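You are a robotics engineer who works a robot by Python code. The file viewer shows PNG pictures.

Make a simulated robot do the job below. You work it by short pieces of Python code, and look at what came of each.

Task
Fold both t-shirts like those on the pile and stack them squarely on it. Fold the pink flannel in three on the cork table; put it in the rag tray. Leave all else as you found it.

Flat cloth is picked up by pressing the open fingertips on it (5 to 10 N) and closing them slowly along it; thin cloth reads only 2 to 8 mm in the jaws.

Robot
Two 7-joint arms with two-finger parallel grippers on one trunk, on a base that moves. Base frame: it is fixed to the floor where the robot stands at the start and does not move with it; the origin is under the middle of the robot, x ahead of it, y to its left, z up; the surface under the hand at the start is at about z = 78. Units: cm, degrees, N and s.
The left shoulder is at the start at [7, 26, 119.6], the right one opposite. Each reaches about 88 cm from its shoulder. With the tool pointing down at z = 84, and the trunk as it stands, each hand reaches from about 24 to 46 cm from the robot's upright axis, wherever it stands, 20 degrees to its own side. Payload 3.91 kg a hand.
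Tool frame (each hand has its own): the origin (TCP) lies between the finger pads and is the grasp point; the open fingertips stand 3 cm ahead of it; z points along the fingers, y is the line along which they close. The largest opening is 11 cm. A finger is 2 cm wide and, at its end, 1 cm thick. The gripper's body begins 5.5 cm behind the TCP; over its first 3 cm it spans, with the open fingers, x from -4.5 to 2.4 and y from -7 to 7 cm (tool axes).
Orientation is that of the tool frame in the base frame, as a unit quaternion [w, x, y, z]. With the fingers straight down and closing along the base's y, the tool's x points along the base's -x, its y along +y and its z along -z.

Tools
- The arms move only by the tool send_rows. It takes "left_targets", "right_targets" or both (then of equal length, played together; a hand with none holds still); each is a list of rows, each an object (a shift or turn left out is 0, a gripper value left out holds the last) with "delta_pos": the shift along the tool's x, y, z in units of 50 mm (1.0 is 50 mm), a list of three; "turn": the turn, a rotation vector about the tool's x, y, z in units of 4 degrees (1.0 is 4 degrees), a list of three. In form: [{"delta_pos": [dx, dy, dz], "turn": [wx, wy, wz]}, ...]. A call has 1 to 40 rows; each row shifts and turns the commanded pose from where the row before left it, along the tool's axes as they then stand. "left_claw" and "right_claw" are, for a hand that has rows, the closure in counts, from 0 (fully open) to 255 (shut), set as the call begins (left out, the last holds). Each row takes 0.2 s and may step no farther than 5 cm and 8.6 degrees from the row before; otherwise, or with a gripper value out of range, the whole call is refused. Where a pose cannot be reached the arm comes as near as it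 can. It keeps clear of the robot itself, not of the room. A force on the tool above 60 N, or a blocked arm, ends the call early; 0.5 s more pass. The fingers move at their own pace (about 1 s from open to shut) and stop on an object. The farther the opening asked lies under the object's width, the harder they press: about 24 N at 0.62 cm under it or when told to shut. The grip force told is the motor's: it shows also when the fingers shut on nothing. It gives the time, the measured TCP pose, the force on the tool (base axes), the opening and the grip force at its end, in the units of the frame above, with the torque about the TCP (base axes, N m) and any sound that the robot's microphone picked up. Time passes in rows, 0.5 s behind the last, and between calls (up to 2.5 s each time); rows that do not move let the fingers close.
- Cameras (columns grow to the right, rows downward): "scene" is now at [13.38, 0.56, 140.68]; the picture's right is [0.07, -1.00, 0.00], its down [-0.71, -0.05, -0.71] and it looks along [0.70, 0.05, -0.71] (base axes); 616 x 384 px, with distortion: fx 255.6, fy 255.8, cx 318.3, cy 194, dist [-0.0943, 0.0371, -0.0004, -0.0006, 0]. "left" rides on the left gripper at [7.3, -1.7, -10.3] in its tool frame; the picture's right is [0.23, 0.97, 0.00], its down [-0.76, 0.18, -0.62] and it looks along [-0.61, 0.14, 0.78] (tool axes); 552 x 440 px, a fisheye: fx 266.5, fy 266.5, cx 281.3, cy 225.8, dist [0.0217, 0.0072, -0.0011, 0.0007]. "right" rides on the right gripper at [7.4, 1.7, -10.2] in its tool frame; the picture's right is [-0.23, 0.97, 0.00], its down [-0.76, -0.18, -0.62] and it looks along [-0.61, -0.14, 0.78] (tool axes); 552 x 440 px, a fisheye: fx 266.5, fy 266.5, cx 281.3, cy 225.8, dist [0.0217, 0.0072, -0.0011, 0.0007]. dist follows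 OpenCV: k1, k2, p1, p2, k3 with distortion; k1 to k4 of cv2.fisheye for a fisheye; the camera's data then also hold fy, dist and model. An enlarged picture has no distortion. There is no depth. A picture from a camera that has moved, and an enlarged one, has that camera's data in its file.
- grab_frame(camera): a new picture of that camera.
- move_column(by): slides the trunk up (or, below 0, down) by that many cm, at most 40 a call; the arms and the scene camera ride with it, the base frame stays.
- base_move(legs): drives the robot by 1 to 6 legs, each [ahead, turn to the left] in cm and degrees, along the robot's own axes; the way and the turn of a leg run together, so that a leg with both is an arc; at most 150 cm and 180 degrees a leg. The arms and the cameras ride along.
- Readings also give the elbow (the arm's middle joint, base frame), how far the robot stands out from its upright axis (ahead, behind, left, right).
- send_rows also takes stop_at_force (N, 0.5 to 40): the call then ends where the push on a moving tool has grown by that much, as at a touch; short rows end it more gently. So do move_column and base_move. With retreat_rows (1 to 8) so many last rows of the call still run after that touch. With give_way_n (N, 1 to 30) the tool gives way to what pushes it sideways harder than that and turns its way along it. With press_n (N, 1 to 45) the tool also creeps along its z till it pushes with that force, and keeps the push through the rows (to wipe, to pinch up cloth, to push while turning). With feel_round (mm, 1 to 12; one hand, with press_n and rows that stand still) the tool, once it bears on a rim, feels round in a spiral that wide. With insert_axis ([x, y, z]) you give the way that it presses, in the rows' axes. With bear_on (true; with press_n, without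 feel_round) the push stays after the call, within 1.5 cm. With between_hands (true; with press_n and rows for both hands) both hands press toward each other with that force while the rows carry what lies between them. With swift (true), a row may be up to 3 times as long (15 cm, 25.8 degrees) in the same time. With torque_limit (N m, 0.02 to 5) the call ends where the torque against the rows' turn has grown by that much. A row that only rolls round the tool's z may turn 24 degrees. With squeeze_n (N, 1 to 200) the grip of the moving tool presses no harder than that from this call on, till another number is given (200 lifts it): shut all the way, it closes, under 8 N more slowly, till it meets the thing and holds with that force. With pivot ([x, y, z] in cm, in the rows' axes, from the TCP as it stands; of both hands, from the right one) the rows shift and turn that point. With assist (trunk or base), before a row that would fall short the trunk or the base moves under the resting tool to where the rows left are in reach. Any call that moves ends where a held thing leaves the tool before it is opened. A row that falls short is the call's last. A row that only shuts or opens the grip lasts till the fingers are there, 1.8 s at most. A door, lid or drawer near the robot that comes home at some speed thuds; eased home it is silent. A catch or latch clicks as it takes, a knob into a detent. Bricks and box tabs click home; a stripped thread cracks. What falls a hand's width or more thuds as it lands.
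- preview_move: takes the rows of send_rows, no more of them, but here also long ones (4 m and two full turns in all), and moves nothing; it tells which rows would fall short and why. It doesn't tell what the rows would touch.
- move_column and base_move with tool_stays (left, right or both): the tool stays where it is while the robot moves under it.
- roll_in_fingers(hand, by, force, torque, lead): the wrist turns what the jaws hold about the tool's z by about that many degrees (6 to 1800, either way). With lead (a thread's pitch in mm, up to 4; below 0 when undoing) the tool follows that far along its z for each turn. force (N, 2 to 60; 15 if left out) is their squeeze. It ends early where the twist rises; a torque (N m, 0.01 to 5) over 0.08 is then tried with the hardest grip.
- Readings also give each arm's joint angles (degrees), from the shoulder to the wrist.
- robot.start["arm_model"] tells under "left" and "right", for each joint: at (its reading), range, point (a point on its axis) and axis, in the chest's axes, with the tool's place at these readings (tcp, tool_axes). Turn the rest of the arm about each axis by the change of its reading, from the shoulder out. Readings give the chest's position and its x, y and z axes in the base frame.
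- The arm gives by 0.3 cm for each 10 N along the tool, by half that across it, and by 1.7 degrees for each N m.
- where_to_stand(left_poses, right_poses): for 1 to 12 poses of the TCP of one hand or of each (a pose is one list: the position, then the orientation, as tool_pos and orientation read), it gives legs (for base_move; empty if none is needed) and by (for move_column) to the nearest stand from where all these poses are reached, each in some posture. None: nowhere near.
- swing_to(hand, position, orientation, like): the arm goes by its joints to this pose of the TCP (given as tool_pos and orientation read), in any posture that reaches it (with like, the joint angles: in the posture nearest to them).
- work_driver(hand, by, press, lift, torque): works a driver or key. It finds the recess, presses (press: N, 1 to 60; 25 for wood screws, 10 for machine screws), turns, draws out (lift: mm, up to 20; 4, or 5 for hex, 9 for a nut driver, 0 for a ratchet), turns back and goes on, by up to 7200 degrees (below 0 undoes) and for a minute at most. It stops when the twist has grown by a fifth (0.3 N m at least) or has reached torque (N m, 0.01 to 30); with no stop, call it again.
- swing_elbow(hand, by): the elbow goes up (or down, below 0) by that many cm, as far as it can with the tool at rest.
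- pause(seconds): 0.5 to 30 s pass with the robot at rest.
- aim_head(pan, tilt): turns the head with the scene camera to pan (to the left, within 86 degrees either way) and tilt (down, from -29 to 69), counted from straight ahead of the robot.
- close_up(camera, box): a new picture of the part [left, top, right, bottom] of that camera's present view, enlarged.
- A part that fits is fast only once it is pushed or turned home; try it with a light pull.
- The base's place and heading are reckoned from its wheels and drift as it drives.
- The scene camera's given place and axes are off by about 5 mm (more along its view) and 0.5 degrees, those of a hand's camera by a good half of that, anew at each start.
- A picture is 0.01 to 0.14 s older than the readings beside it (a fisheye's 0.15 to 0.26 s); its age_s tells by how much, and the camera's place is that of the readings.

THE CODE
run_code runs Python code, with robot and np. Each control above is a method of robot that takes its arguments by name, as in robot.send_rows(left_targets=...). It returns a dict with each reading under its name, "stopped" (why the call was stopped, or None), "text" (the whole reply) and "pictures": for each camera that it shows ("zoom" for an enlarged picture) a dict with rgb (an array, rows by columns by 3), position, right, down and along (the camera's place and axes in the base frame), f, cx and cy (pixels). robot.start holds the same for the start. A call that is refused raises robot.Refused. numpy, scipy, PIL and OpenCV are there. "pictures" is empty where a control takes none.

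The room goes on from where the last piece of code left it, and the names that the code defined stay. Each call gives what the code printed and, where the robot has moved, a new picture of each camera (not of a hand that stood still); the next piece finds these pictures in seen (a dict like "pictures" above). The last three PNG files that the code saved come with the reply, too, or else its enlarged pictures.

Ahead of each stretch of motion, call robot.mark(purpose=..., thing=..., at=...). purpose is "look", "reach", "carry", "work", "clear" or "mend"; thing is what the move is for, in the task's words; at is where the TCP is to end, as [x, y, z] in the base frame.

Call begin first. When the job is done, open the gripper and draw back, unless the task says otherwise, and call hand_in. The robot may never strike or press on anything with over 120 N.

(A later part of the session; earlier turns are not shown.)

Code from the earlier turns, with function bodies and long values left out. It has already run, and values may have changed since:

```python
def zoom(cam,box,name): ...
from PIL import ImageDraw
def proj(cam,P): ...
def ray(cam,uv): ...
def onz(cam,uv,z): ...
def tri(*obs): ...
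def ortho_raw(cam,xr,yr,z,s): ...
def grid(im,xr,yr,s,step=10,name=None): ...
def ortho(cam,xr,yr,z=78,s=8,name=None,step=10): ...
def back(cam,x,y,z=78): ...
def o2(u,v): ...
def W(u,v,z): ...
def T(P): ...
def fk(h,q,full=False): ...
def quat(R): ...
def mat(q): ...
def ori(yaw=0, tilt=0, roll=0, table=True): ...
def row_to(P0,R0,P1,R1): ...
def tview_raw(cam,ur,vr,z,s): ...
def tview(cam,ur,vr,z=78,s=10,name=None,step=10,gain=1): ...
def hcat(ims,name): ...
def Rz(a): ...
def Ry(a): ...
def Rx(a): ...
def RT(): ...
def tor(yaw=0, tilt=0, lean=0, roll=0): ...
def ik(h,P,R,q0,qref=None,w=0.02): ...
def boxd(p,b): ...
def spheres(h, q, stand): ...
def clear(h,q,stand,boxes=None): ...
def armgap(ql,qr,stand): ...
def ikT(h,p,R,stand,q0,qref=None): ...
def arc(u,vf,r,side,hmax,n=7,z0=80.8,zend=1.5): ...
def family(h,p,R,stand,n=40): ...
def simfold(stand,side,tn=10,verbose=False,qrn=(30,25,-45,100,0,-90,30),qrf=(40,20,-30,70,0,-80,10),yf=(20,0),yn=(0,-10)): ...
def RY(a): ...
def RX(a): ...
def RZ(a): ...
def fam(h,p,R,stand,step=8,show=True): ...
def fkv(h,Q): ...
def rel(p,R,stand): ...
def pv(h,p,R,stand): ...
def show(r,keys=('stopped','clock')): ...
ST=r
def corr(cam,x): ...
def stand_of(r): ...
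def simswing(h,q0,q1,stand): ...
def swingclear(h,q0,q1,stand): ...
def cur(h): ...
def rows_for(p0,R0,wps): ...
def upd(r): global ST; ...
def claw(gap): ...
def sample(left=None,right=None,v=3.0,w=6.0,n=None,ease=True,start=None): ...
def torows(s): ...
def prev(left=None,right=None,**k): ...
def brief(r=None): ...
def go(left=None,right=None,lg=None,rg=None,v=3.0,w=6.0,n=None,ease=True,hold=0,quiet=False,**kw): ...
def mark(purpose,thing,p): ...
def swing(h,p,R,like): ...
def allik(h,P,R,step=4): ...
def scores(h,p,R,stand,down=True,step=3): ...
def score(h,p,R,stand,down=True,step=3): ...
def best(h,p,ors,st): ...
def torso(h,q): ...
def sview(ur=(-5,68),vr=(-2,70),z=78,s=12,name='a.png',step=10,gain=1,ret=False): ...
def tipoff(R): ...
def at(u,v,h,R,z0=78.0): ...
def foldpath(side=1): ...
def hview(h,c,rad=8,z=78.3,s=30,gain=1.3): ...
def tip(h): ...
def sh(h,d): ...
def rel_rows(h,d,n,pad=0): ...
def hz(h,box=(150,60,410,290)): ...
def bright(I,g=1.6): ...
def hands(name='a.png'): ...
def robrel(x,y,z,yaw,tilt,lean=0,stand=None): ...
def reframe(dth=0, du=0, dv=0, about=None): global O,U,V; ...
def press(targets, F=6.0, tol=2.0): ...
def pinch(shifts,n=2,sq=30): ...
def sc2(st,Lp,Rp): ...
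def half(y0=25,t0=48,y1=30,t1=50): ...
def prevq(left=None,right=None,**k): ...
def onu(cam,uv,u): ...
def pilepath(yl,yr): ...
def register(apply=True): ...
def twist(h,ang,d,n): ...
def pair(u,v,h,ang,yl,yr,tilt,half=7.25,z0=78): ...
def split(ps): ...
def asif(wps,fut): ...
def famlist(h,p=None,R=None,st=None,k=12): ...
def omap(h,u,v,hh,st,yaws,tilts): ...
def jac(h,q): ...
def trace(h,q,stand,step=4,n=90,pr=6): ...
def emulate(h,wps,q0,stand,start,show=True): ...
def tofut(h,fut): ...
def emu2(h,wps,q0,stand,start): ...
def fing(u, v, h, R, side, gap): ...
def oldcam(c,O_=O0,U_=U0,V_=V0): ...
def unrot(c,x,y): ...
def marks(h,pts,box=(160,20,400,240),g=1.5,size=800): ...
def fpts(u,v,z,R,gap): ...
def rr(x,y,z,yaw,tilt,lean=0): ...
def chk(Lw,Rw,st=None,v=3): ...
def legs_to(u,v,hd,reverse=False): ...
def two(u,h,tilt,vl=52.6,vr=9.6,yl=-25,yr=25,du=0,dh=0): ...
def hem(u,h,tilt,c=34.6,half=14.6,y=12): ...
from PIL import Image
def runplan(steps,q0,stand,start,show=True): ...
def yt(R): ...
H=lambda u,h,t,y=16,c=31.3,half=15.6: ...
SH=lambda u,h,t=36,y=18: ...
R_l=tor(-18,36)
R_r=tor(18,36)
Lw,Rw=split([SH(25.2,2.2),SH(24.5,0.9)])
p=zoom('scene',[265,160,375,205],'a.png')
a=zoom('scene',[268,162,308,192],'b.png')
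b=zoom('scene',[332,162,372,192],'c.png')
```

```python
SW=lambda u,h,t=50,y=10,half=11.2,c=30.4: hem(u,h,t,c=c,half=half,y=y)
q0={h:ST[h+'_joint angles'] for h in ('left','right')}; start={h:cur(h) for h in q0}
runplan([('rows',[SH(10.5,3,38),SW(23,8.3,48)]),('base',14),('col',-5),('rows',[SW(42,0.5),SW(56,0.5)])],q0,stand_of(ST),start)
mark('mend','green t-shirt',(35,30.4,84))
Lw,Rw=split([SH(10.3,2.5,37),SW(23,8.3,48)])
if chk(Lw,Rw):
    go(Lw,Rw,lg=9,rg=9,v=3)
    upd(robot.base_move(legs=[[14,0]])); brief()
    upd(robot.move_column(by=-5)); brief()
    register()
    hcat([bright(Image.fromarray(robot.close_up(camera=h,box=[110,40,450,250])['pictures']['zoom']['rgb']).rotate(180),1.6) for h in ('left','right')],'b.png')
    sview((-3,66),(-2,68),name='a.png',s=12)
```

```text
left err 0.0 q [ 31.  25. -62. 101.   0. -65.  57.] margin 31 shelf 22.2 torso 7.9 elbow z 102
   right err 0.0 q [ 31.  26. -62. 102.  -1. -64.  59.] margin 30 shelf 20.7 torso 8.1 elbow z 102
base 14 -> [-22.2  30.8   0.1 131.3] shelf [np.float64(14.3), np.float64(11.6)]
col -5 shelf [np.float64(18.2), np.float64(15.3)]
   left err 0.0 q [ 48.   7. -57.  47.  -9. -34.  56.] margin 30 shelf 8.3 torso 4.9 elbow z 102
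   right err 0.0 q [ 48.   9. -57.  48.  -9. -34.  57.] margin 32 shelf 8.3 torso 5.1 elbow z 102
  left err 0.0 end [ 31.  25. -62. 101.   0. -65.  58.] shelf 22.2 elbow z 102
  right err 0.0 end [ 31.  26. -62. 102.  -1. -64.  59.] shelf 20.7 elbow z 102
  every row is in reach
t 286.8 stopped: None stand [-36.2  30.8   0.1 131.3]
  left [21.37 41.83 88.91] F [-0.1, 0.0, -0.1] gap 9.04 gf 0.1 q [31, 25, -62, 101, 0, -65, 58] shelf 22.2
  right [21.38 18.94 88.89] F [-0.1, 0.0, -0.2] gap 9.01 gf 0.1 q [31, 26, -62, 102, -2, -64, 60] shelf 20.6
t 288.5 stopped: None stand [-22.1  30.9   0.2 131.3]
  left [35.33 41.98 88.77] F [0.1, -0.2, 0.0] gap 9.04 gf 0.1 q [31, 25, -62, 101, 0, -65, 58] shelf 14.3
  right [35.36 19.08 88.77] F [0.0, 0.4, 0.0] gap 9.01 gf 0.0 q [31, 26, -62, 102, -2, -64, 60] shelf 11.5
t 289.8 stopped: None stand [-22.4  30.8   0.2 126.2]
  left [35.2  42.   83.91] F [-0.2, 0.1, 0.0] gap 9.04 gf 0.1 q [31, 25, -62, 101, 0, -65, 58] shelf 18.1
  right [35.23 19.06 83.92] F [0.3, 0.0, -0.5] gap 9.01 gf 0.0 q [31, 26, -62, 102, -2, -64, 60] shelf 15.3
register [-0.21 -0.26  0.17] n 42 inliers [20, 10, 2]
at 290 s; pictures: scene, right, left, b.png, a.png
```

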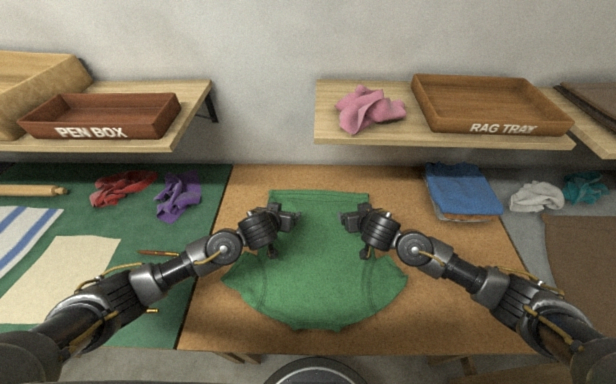

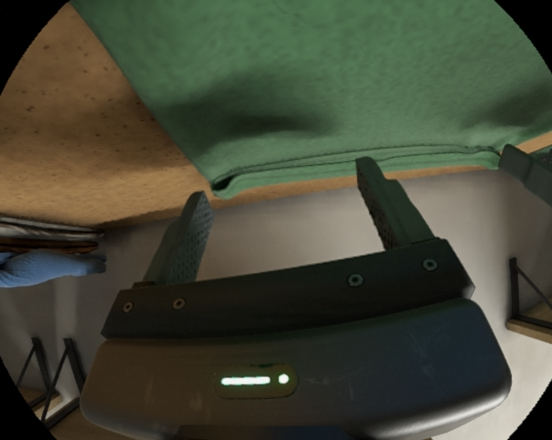

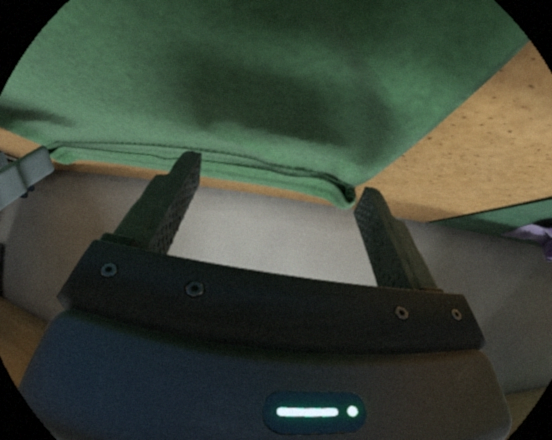

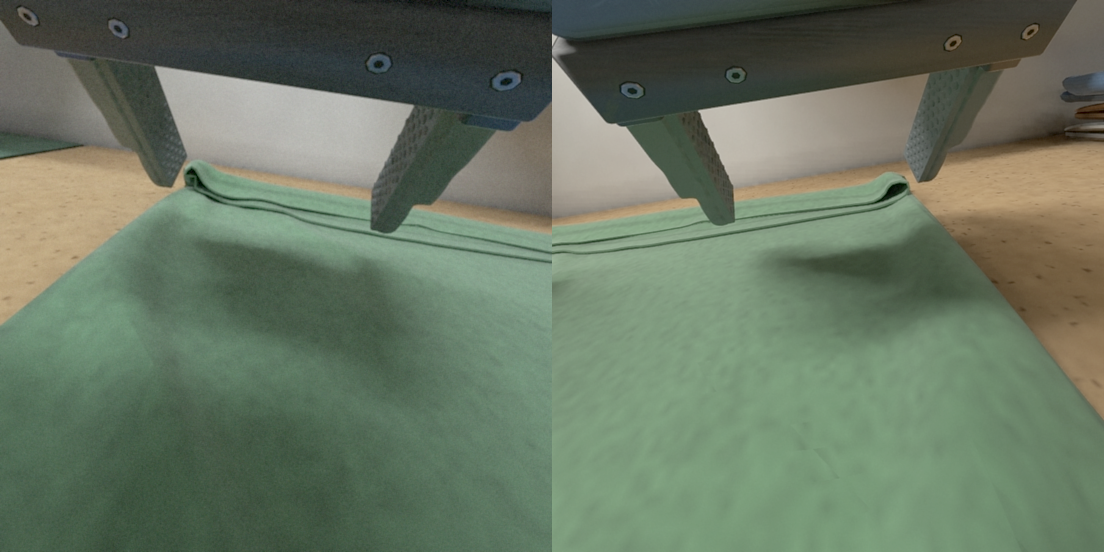

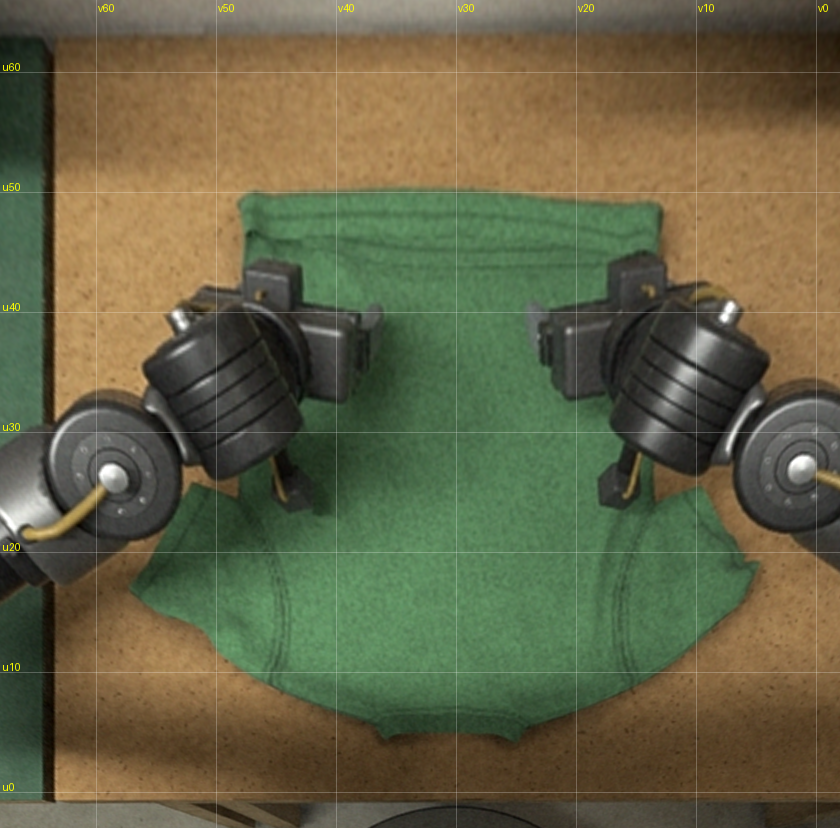

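```python
cl=robot.close_up(camera='left',box=[300,155,375,230])['pictures']['zoom']; cr=robot.close_up(camera='right',box=[190,150,265,225])['pictures']['zoom']
ims=[]
for c,pts in ((cl,[(45,v) for v in (47.5,46,44)]),(cr,[(44,v) for v in (13.3,15,17)])):
    I=bright(Image.fromarray(c['rgb']),1.7); d=ImageDraw.Draw(I)
    for u,v in pts:
        for z in (0,0.5,1,1.5,2):
            x,y=proj(c,W(u,v,78+z)); d.ellipse([x-2,y-2,x+2,y+2],outline='red')
    ims.append(I.rotate(180))
hcat(ims,'b.png')
```

```text
at 290 s; pictures: b.png
```

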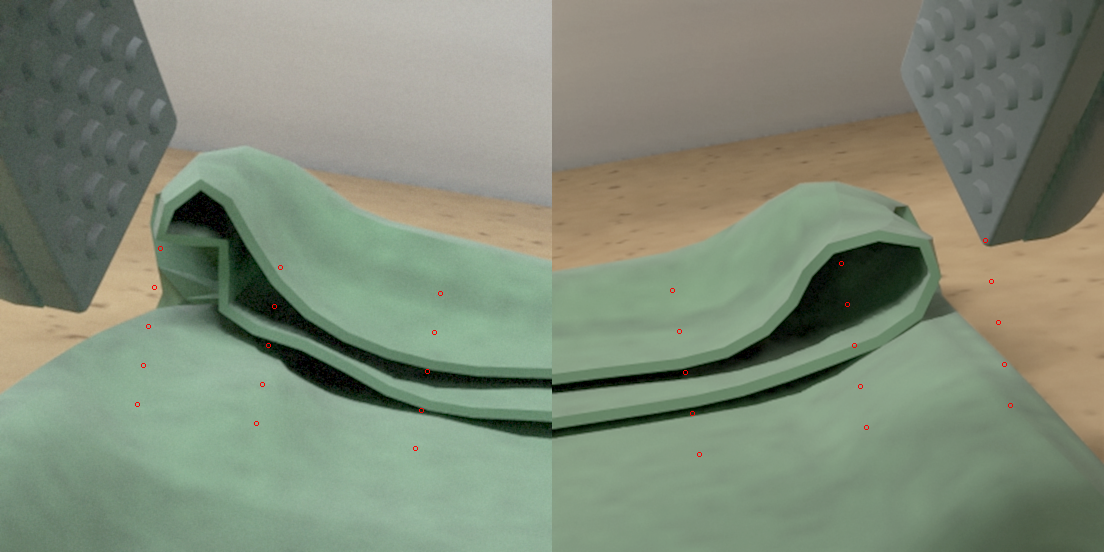

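```python
Rl=tor(-8,48); Rr=tor(8,48)
Lw=[at(42,46.0,3.0,Rl),at(45.6,46.7,1.6,Rl)]; Rw=[at(41,15.0,2.8,Rr),at(44.4,14.5,1.35,Rr)]
mark('mend','green t-shirt',(43.5,46.7,82))
if chk(Lw,Rw):
    go(Lw,Rw,lg=3.6,rg=3.6,v=1.6,hold=1)
    hands('b.png')
```

```text
left err 0.0 end [ 35.  23. -52.  83. -11. -52.  59.] shelf 12.7 elbow z 98
  right err 0.0 end [ 34.  25. -55.  86. -10. -53.  61.] shelf 12.8 elbow z 98
  every row is in reach
t 292.0 stopped: None stand [-22.1  30.5   0.4 126.3]
  left [43.93 46.89 82.22] F [-0.2, -0.1, 0.0] gap 3.54 gf 0.0 q [35, 23, -52, 83, -11, -52, 59] shelf 12.6
  right [42.75 14.26 81.91] F [0.0, 0.1, -0.4] gap 3.54 gf 0.1 q [34, 25, -54, 86, -10, -53, 60] shelf 12.8
at 292 s; pictures: scene, right, left, b.png
```

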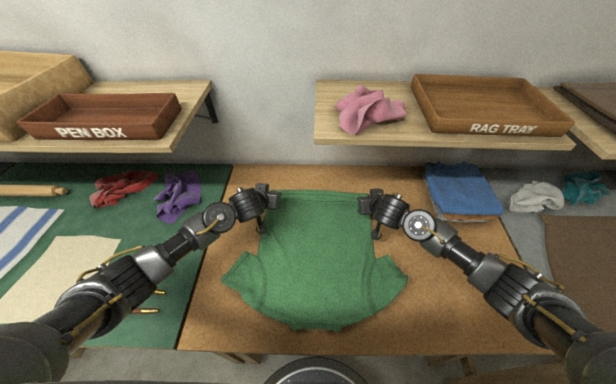

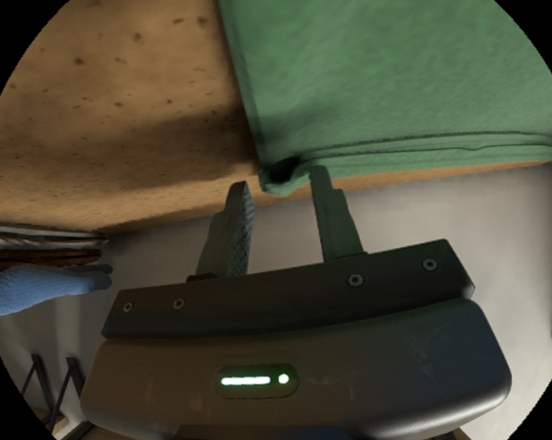

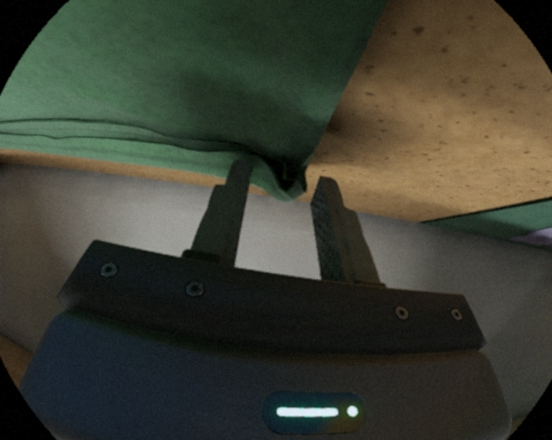

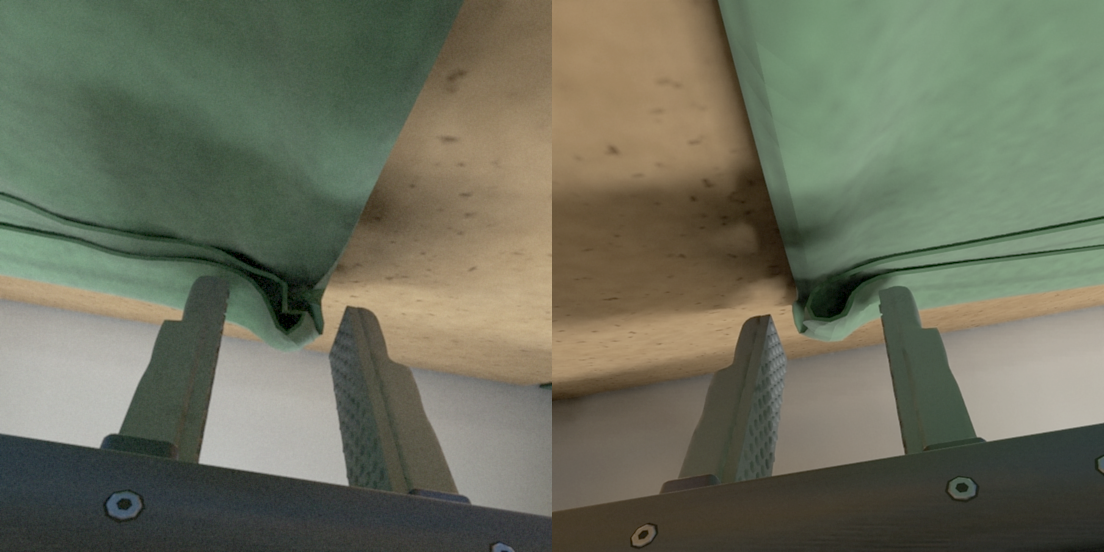

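```python
pinch({'left':(-0.25,0,-0.15),'right':(-0.35,0,-0.15)},sq=200)
hands('c.png')
if ST['left_finger_gap']>0.15 and ST['right_finger_gap']>0.15:
    mark('mend','green t-shirt',(50.5,47,82.5))
    Lw=[at(47.2,47.0,3.3,tor(-8,48)),at(49.5,47.1,3.2,tor(-8,49))]; Rw=[at(46.2,14.2,3.3,tor(8,48)),at(48.8,14.0,3.2,tor(8,49))]
    go(Lw,Rw,v=1.3)
    hands('b.png')
    sview((30,66),(5,56),name='a.png',s=20,step=5)
```

```text
t 293.3 stopped: None stand [-22.1  30.5   0.4 126.2]
  left [43.71 46.95 82.05] F [-0.3, -0.7, 0.1] gap 0.32 gf 23.7 q [35, 23, -52, 84, -11, -52, 59] shelf 12.8
  right [42.39 14.25 81.73] F [0.2, 0.4, 0.1] gap 0.24 gf 24.1 q [34, 25, -55, 87, -10, -53, 61] shelf 13.1
t 295.0 stopped: None stand [-22.2  30.5   0.4 126.2]
  left [47.7  47.24 83.79] F [-0.6, -0.8, -0.2] gap 0.32 gf 24.0 q [39, 20, -50, 77, -13, -49, 58] shelf 10.2
  right [47.01 13.85 83.85] F [0.0, 0.9, -0.4] gap 0.24 gf 23.8 q [38, 23, -52, 80, -13, -50, 60] shelf 10.1
at 295 s; pictures: scene, right, left, c.png, b.png, a.png
```

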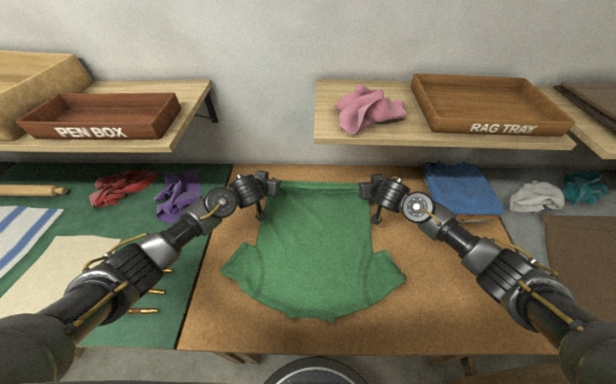

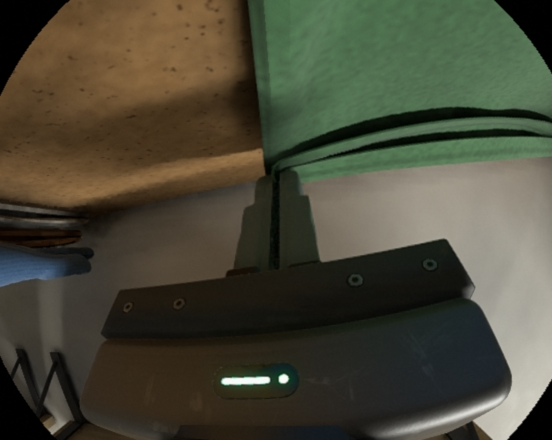

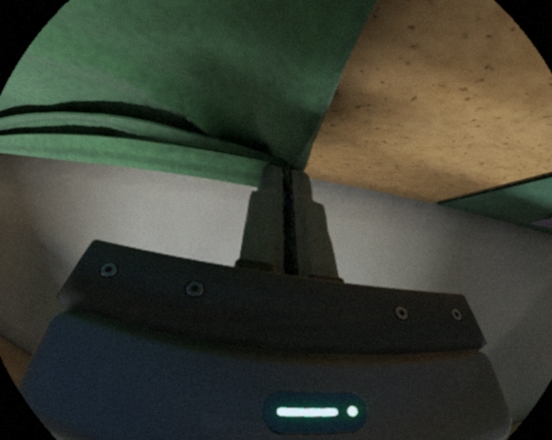

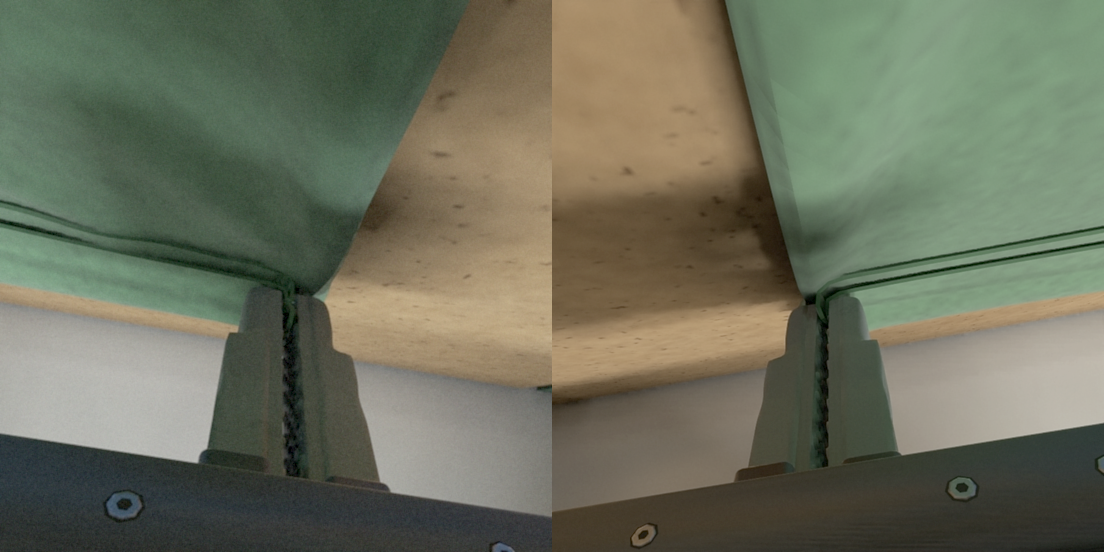

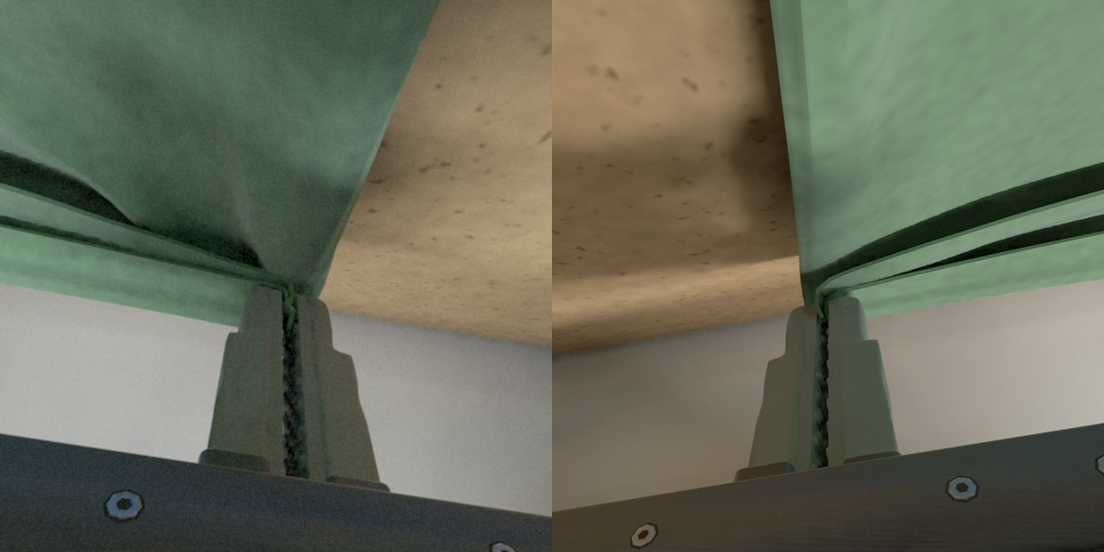

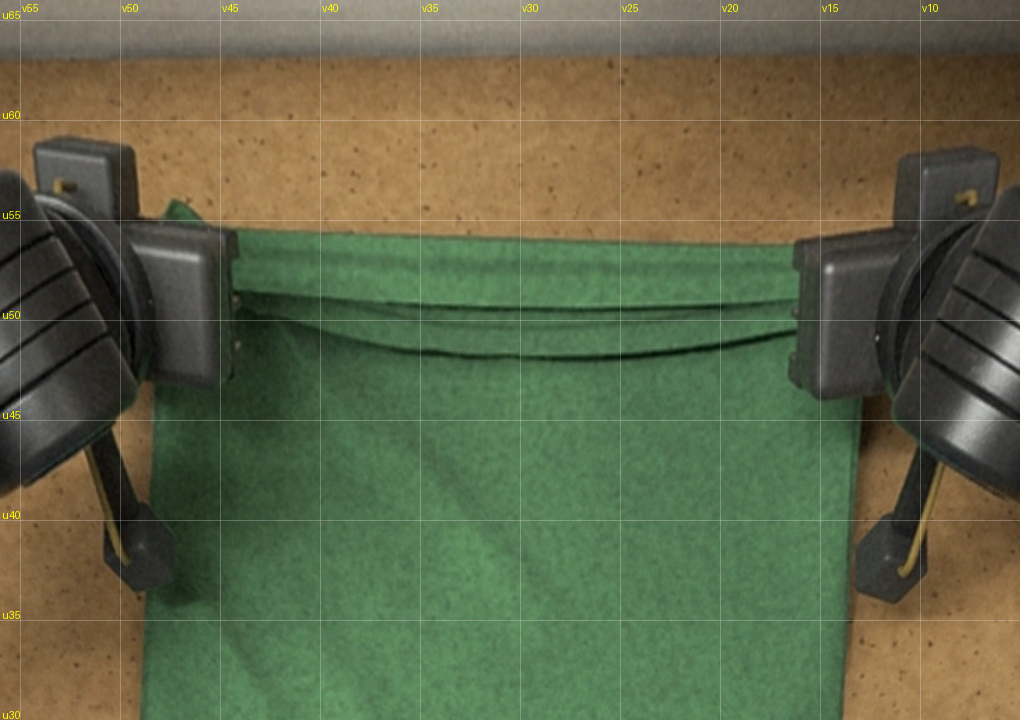

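```python
mark('mend','green t-shirt',(42,39.2,83))
go([at(49.9,47.3,1.5,tor(-8,49))],[at(49.2,13.9,1.4,tor(8,49))],v=1.0,quiet=True)
go([at(49.7,47.3,1.7,tor(-8,49))],[at(49.0,13.9,1.6,tor(8,49))],lg=4,rg=4,v=0.1,ease=False,hold=1,quiet=True)
SW=lambda u,h,t=50,y=5,half=8.6,c=30.5: hem(u,h,t,c=c,half=half,y=y)
Lw,Rw=split([(at(46.5,46.8,3.8,tor(-8,49)),at(46,14.3,3.8,tor(8,49))),SW(42,2.5)])
if chk(Lw,Rw):
    go(Lw[:1],Rw[:1],v=2.5,ease=False,quiet=True)
    go(Lw[1:],Rw[1:],lg=9,rg=9,v=2.0)
    hcat([bright(Image.fromarray(robot.close_up(camera=h,box=[130,60,440,250])['pictures']['zoom']['rgb']).rotate(180),1.6) for h in ('left','right')],'b.png')
    sview((0,66),(0,62),name='a.png',s=14,step=5)
```

```text
left err 0.0 end [ 36.  18. -66.  88.   9. -63.  55.] shelf 10.7 elbow z 97
  right err 0.0 end [ 37.  19. -67.  89.   8. -63.  58.] shelf 10.3 elbow z 97
  every row is in reach
t 300.3 stopped: None stand [-22.1  30.5   0.4 126.3]
  left [40.26 39.19 83.07] F [0.0, -0.1, -0.1] gap 9.02 gf 0.0 q [36, 18, -66, 88, 8, -62, 55] shelf 15.5
  right [40.27 21.85 83.13] F [0.1, -0.2, -0.4] gap 9.02 gf 0.0 q [36, 19, -67, 89, 8, -63, 58] shelf 13.6
at 300 s; pictures: scene, right, left, b.png, a.png
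```

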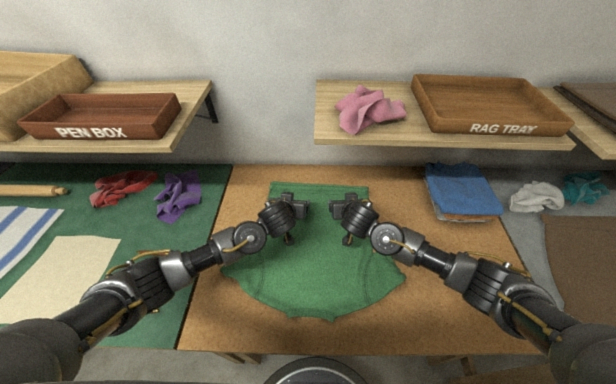

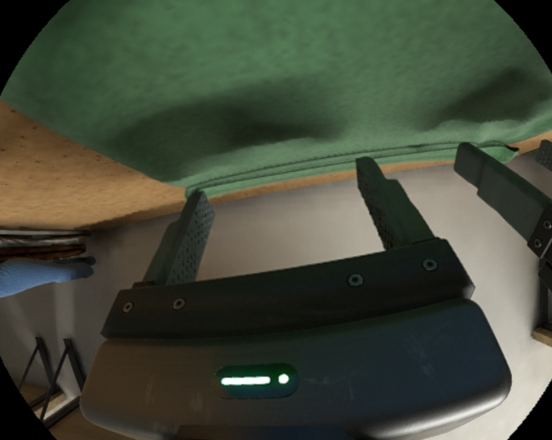

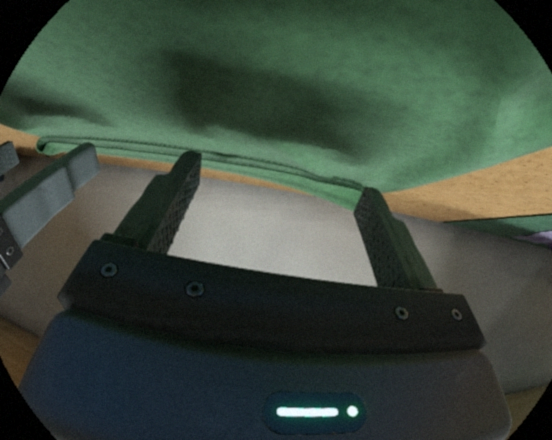

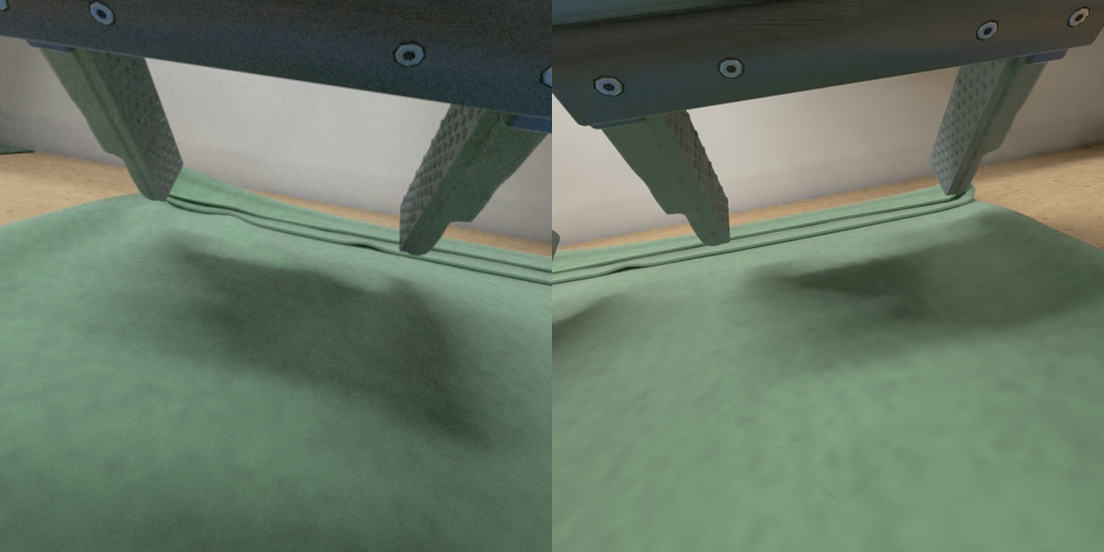

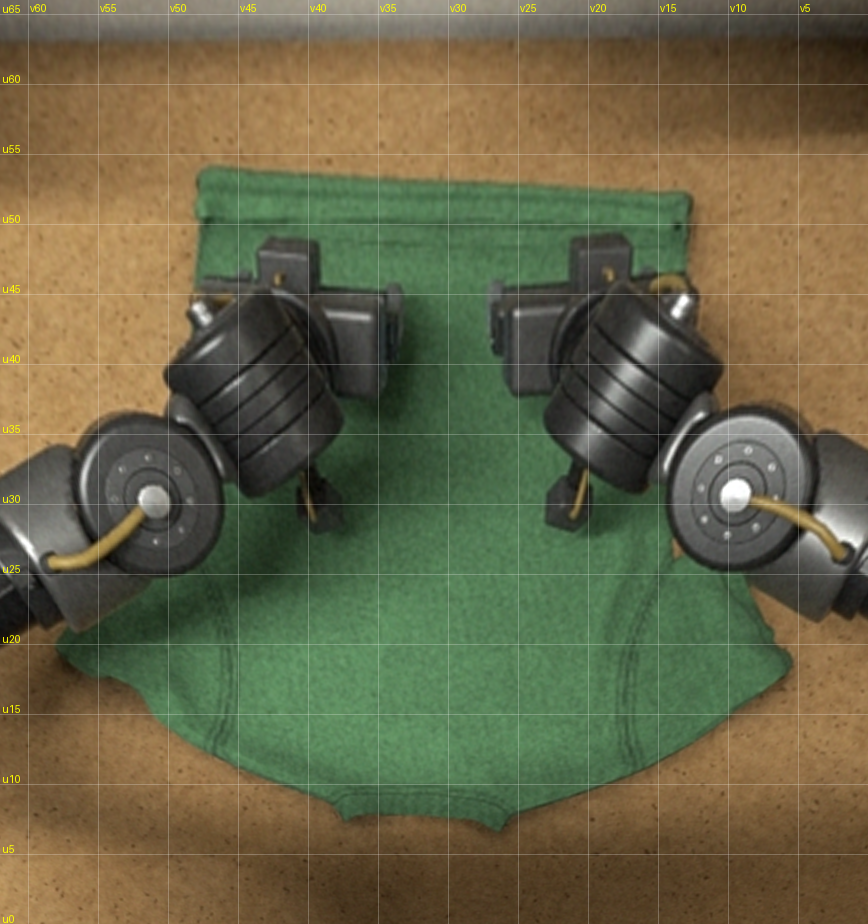

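```python
mark('mend','green t-shirt',(56,39.2,81))
Lw,Rw=split([SW(45,0.9),SW(46.8,0.5),SW(51.5,0.5)])
if chk(Lw,Rw):
    go(Lw,Rw,v=1.0,stop_at_force=6)
    hcat([bright(Image.fromarray(robot.close_up(camera=h,box=[130,60,440,250])['pictures']['zoom']['rgb']).rotate(180),1.6) for h in ('left','right')],'b.png')
    sview((0,66),(0,62),name='a.png',s=14,step=5); print(tip('left'),tip('right'))
```

```text
left err 0.0 end [ 43.   8. -59.  61.  -0. -47.  56.] shelf 12.8 elbow z 100
  right err 0.0 end [ 43.  10. -60.  62.  -1. -47.  58.] shelf 12.2 elbow z 100
  every row is in reach
t 304.9 stopped: None stand [-22.1  30.5   0.4 126.2]
  left [49.69 39.34 81.06] F [-0.2, -0.2, 0.2] gap 9.02 gf 0.0 q [43, 8, -59, 62, 0, -47, 56] shelf 12.8
  right [49.69 21.8  81.1 ] F [0.0, 0.2, 0.3] gap 9.02 gf 0.1 q [43, 10, -60, 63, -1, -48, 58] shelf 12.2
[51.47 39.19 78.52] [51.46 21.96 78.55]
at 306 s; pictures: scene, right, left, b.png, a.png
```

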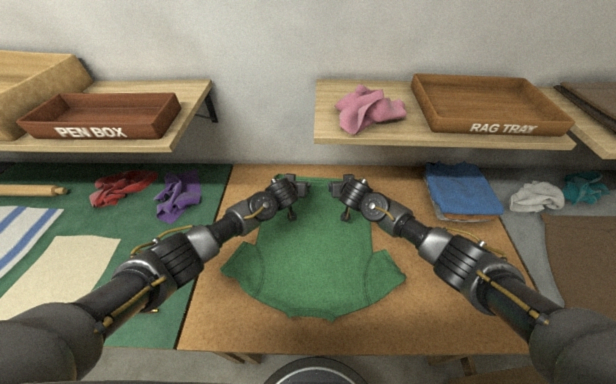

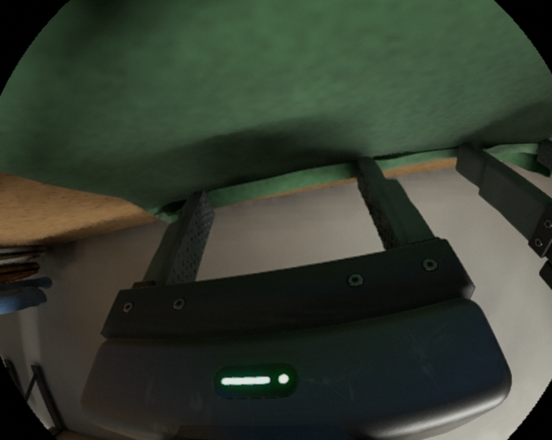

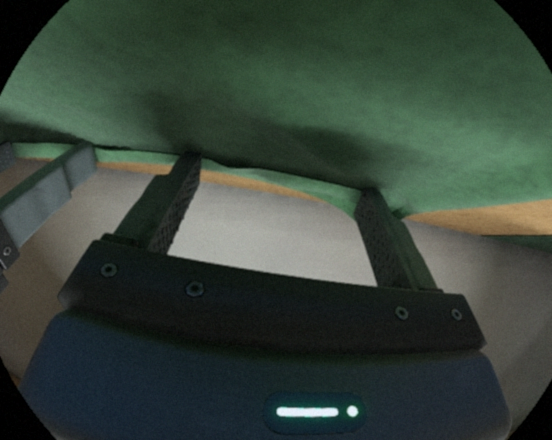

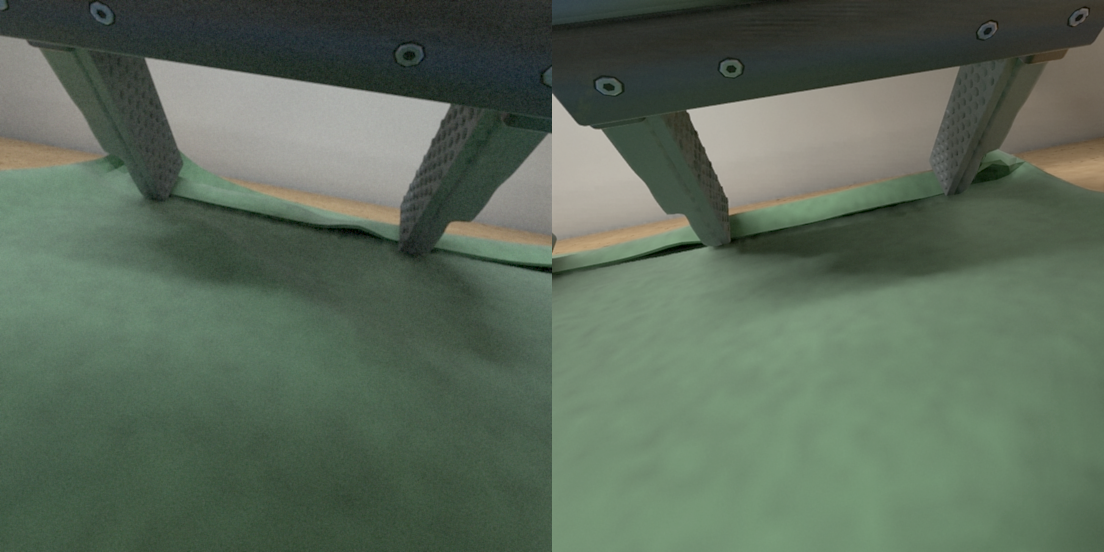

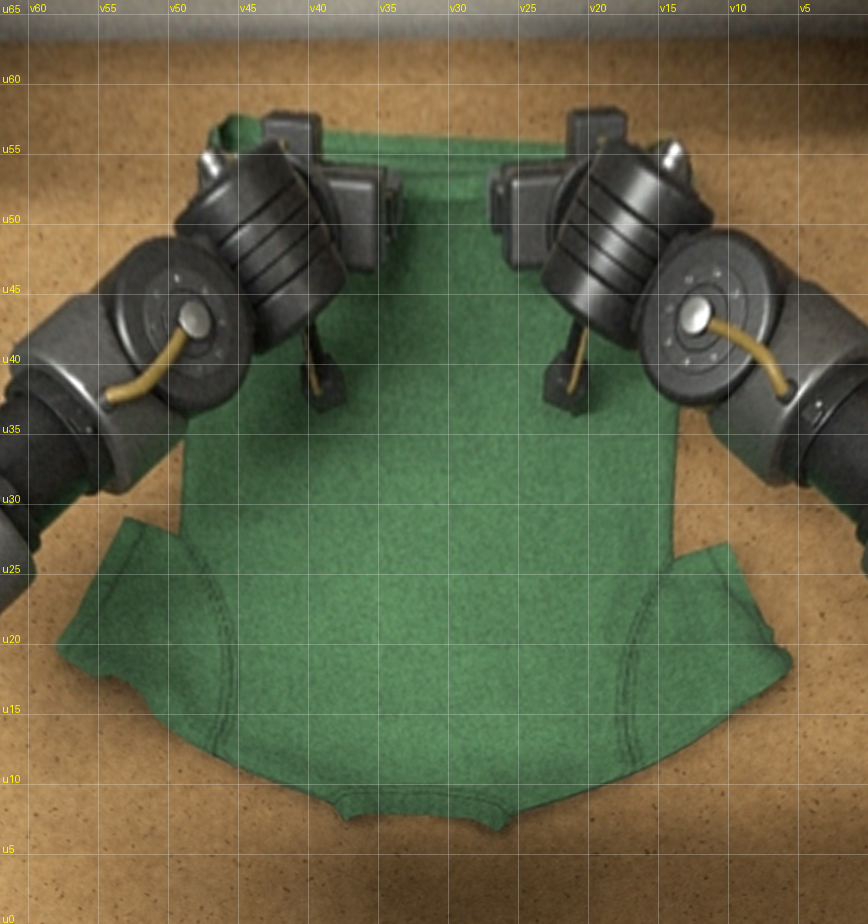

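```python
Lw,Rw=split([SW(54.5,0.5,half=8.9,c=30.4),SW(57.6,0.55,half=9.3,c=30.3),SW(58.3,2.6,t=52,half=9.5,c=30.3)])
if chk(Lw,Rw):
    go(Lw,Rw,v=1.2,stop_at_force=6)
    hcat([bright(Image.fromarray(robot.close_up(camera=h,box=[110,20,460,250])['pictures']['zoom']['rgb']).rotate(180),1.8) for h in ('left','right')],'b.png')
    sview((0,66),(0,62),name='a.png',s=14,step=5); print(tip('left'),tip('right'))
```

```text
left err 0.0 end [ 51.   2. -57.  40.  -3. -35.  55.] shelf 6.1 elbow z 104
  right err 0.0 end [ 51.   4. -58.  43.  -4. -36.  57.] shelf 6.1 elbow z 104
  every row is in reach
t 309.4 stopped: None stand [-22.1  30.5   0.4 126.3]
  left [56.43 39.98 83.02] F [0.0, -0.1, 0.1] gap 9.02 gf 0.0 q [51, 1, -56, 40, -3, -35, 54] shelf 6.1
  right [56.39 20.59 83.03] F [-0.3, 0.0, -0.2] gap 9.02 gf 0.0 q [51, 4, -58, 43, -4, -36, 57] shelf 6.2
[58.29 39.82 80.54] [58.27 20.77 80.56]
at 309 s; pictures: scene, right, left, b.png, a.png
```

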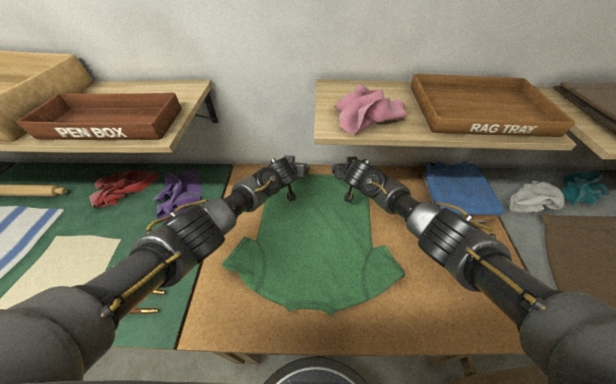

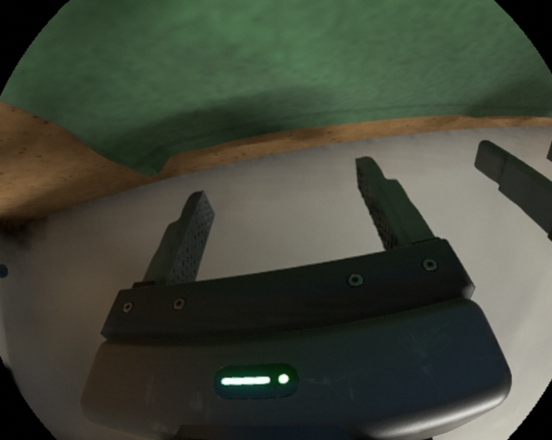

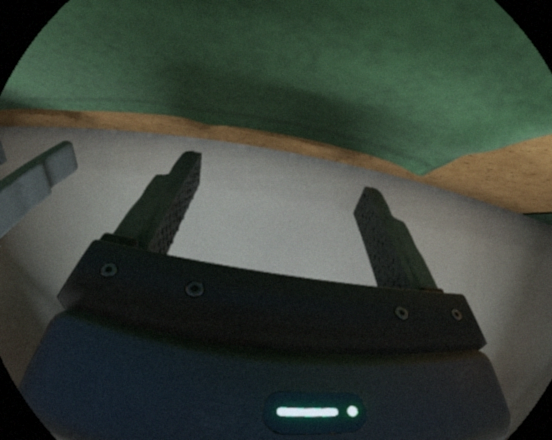

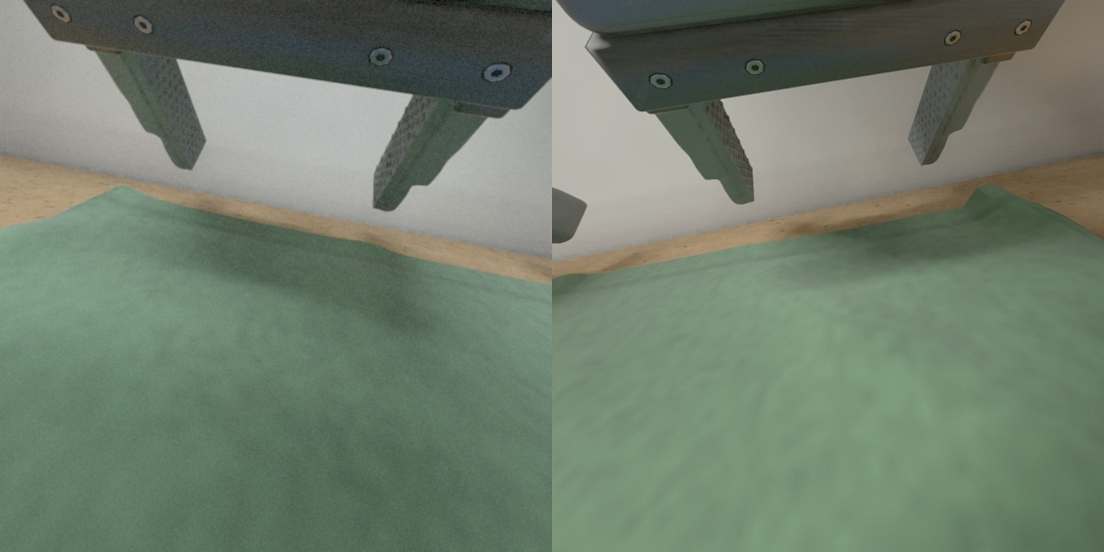

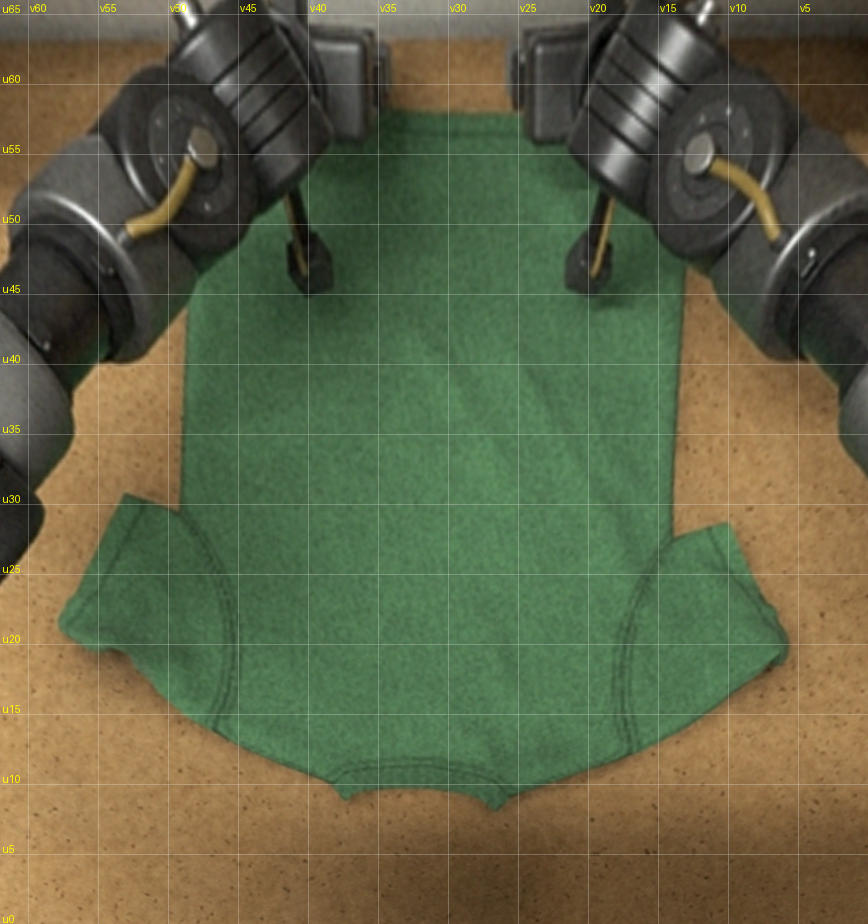

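```python
cl=seen['left']; cr=seen['right']
print('left corner',T(onz(cl,(422,173),78.9)).round(1),'right corner',T(onz(cr,(152,174),79.0)).round(1))
A=tview(cl,(48,62),(38,54),78.6,35,None,2,1.8); B=tview(cr,(48,62),(6,22),78.6,35,None,2,1.8); hcat([A,B],'b.png')
I1,_=sview((8,36),(36,62),s=26,step=2,gain=1.4,ret=True,name=None); I2,_=sview((8,36),(2,28),s=26,step=2,gain=1.4,ret=True,name=None); hcat([I1,I2],'a.png')
```

```text
left corner [57.5 47.7 78.9] right corner [58.5 13.  79. ]
at 309 s; pictures: b.png, a.png
```

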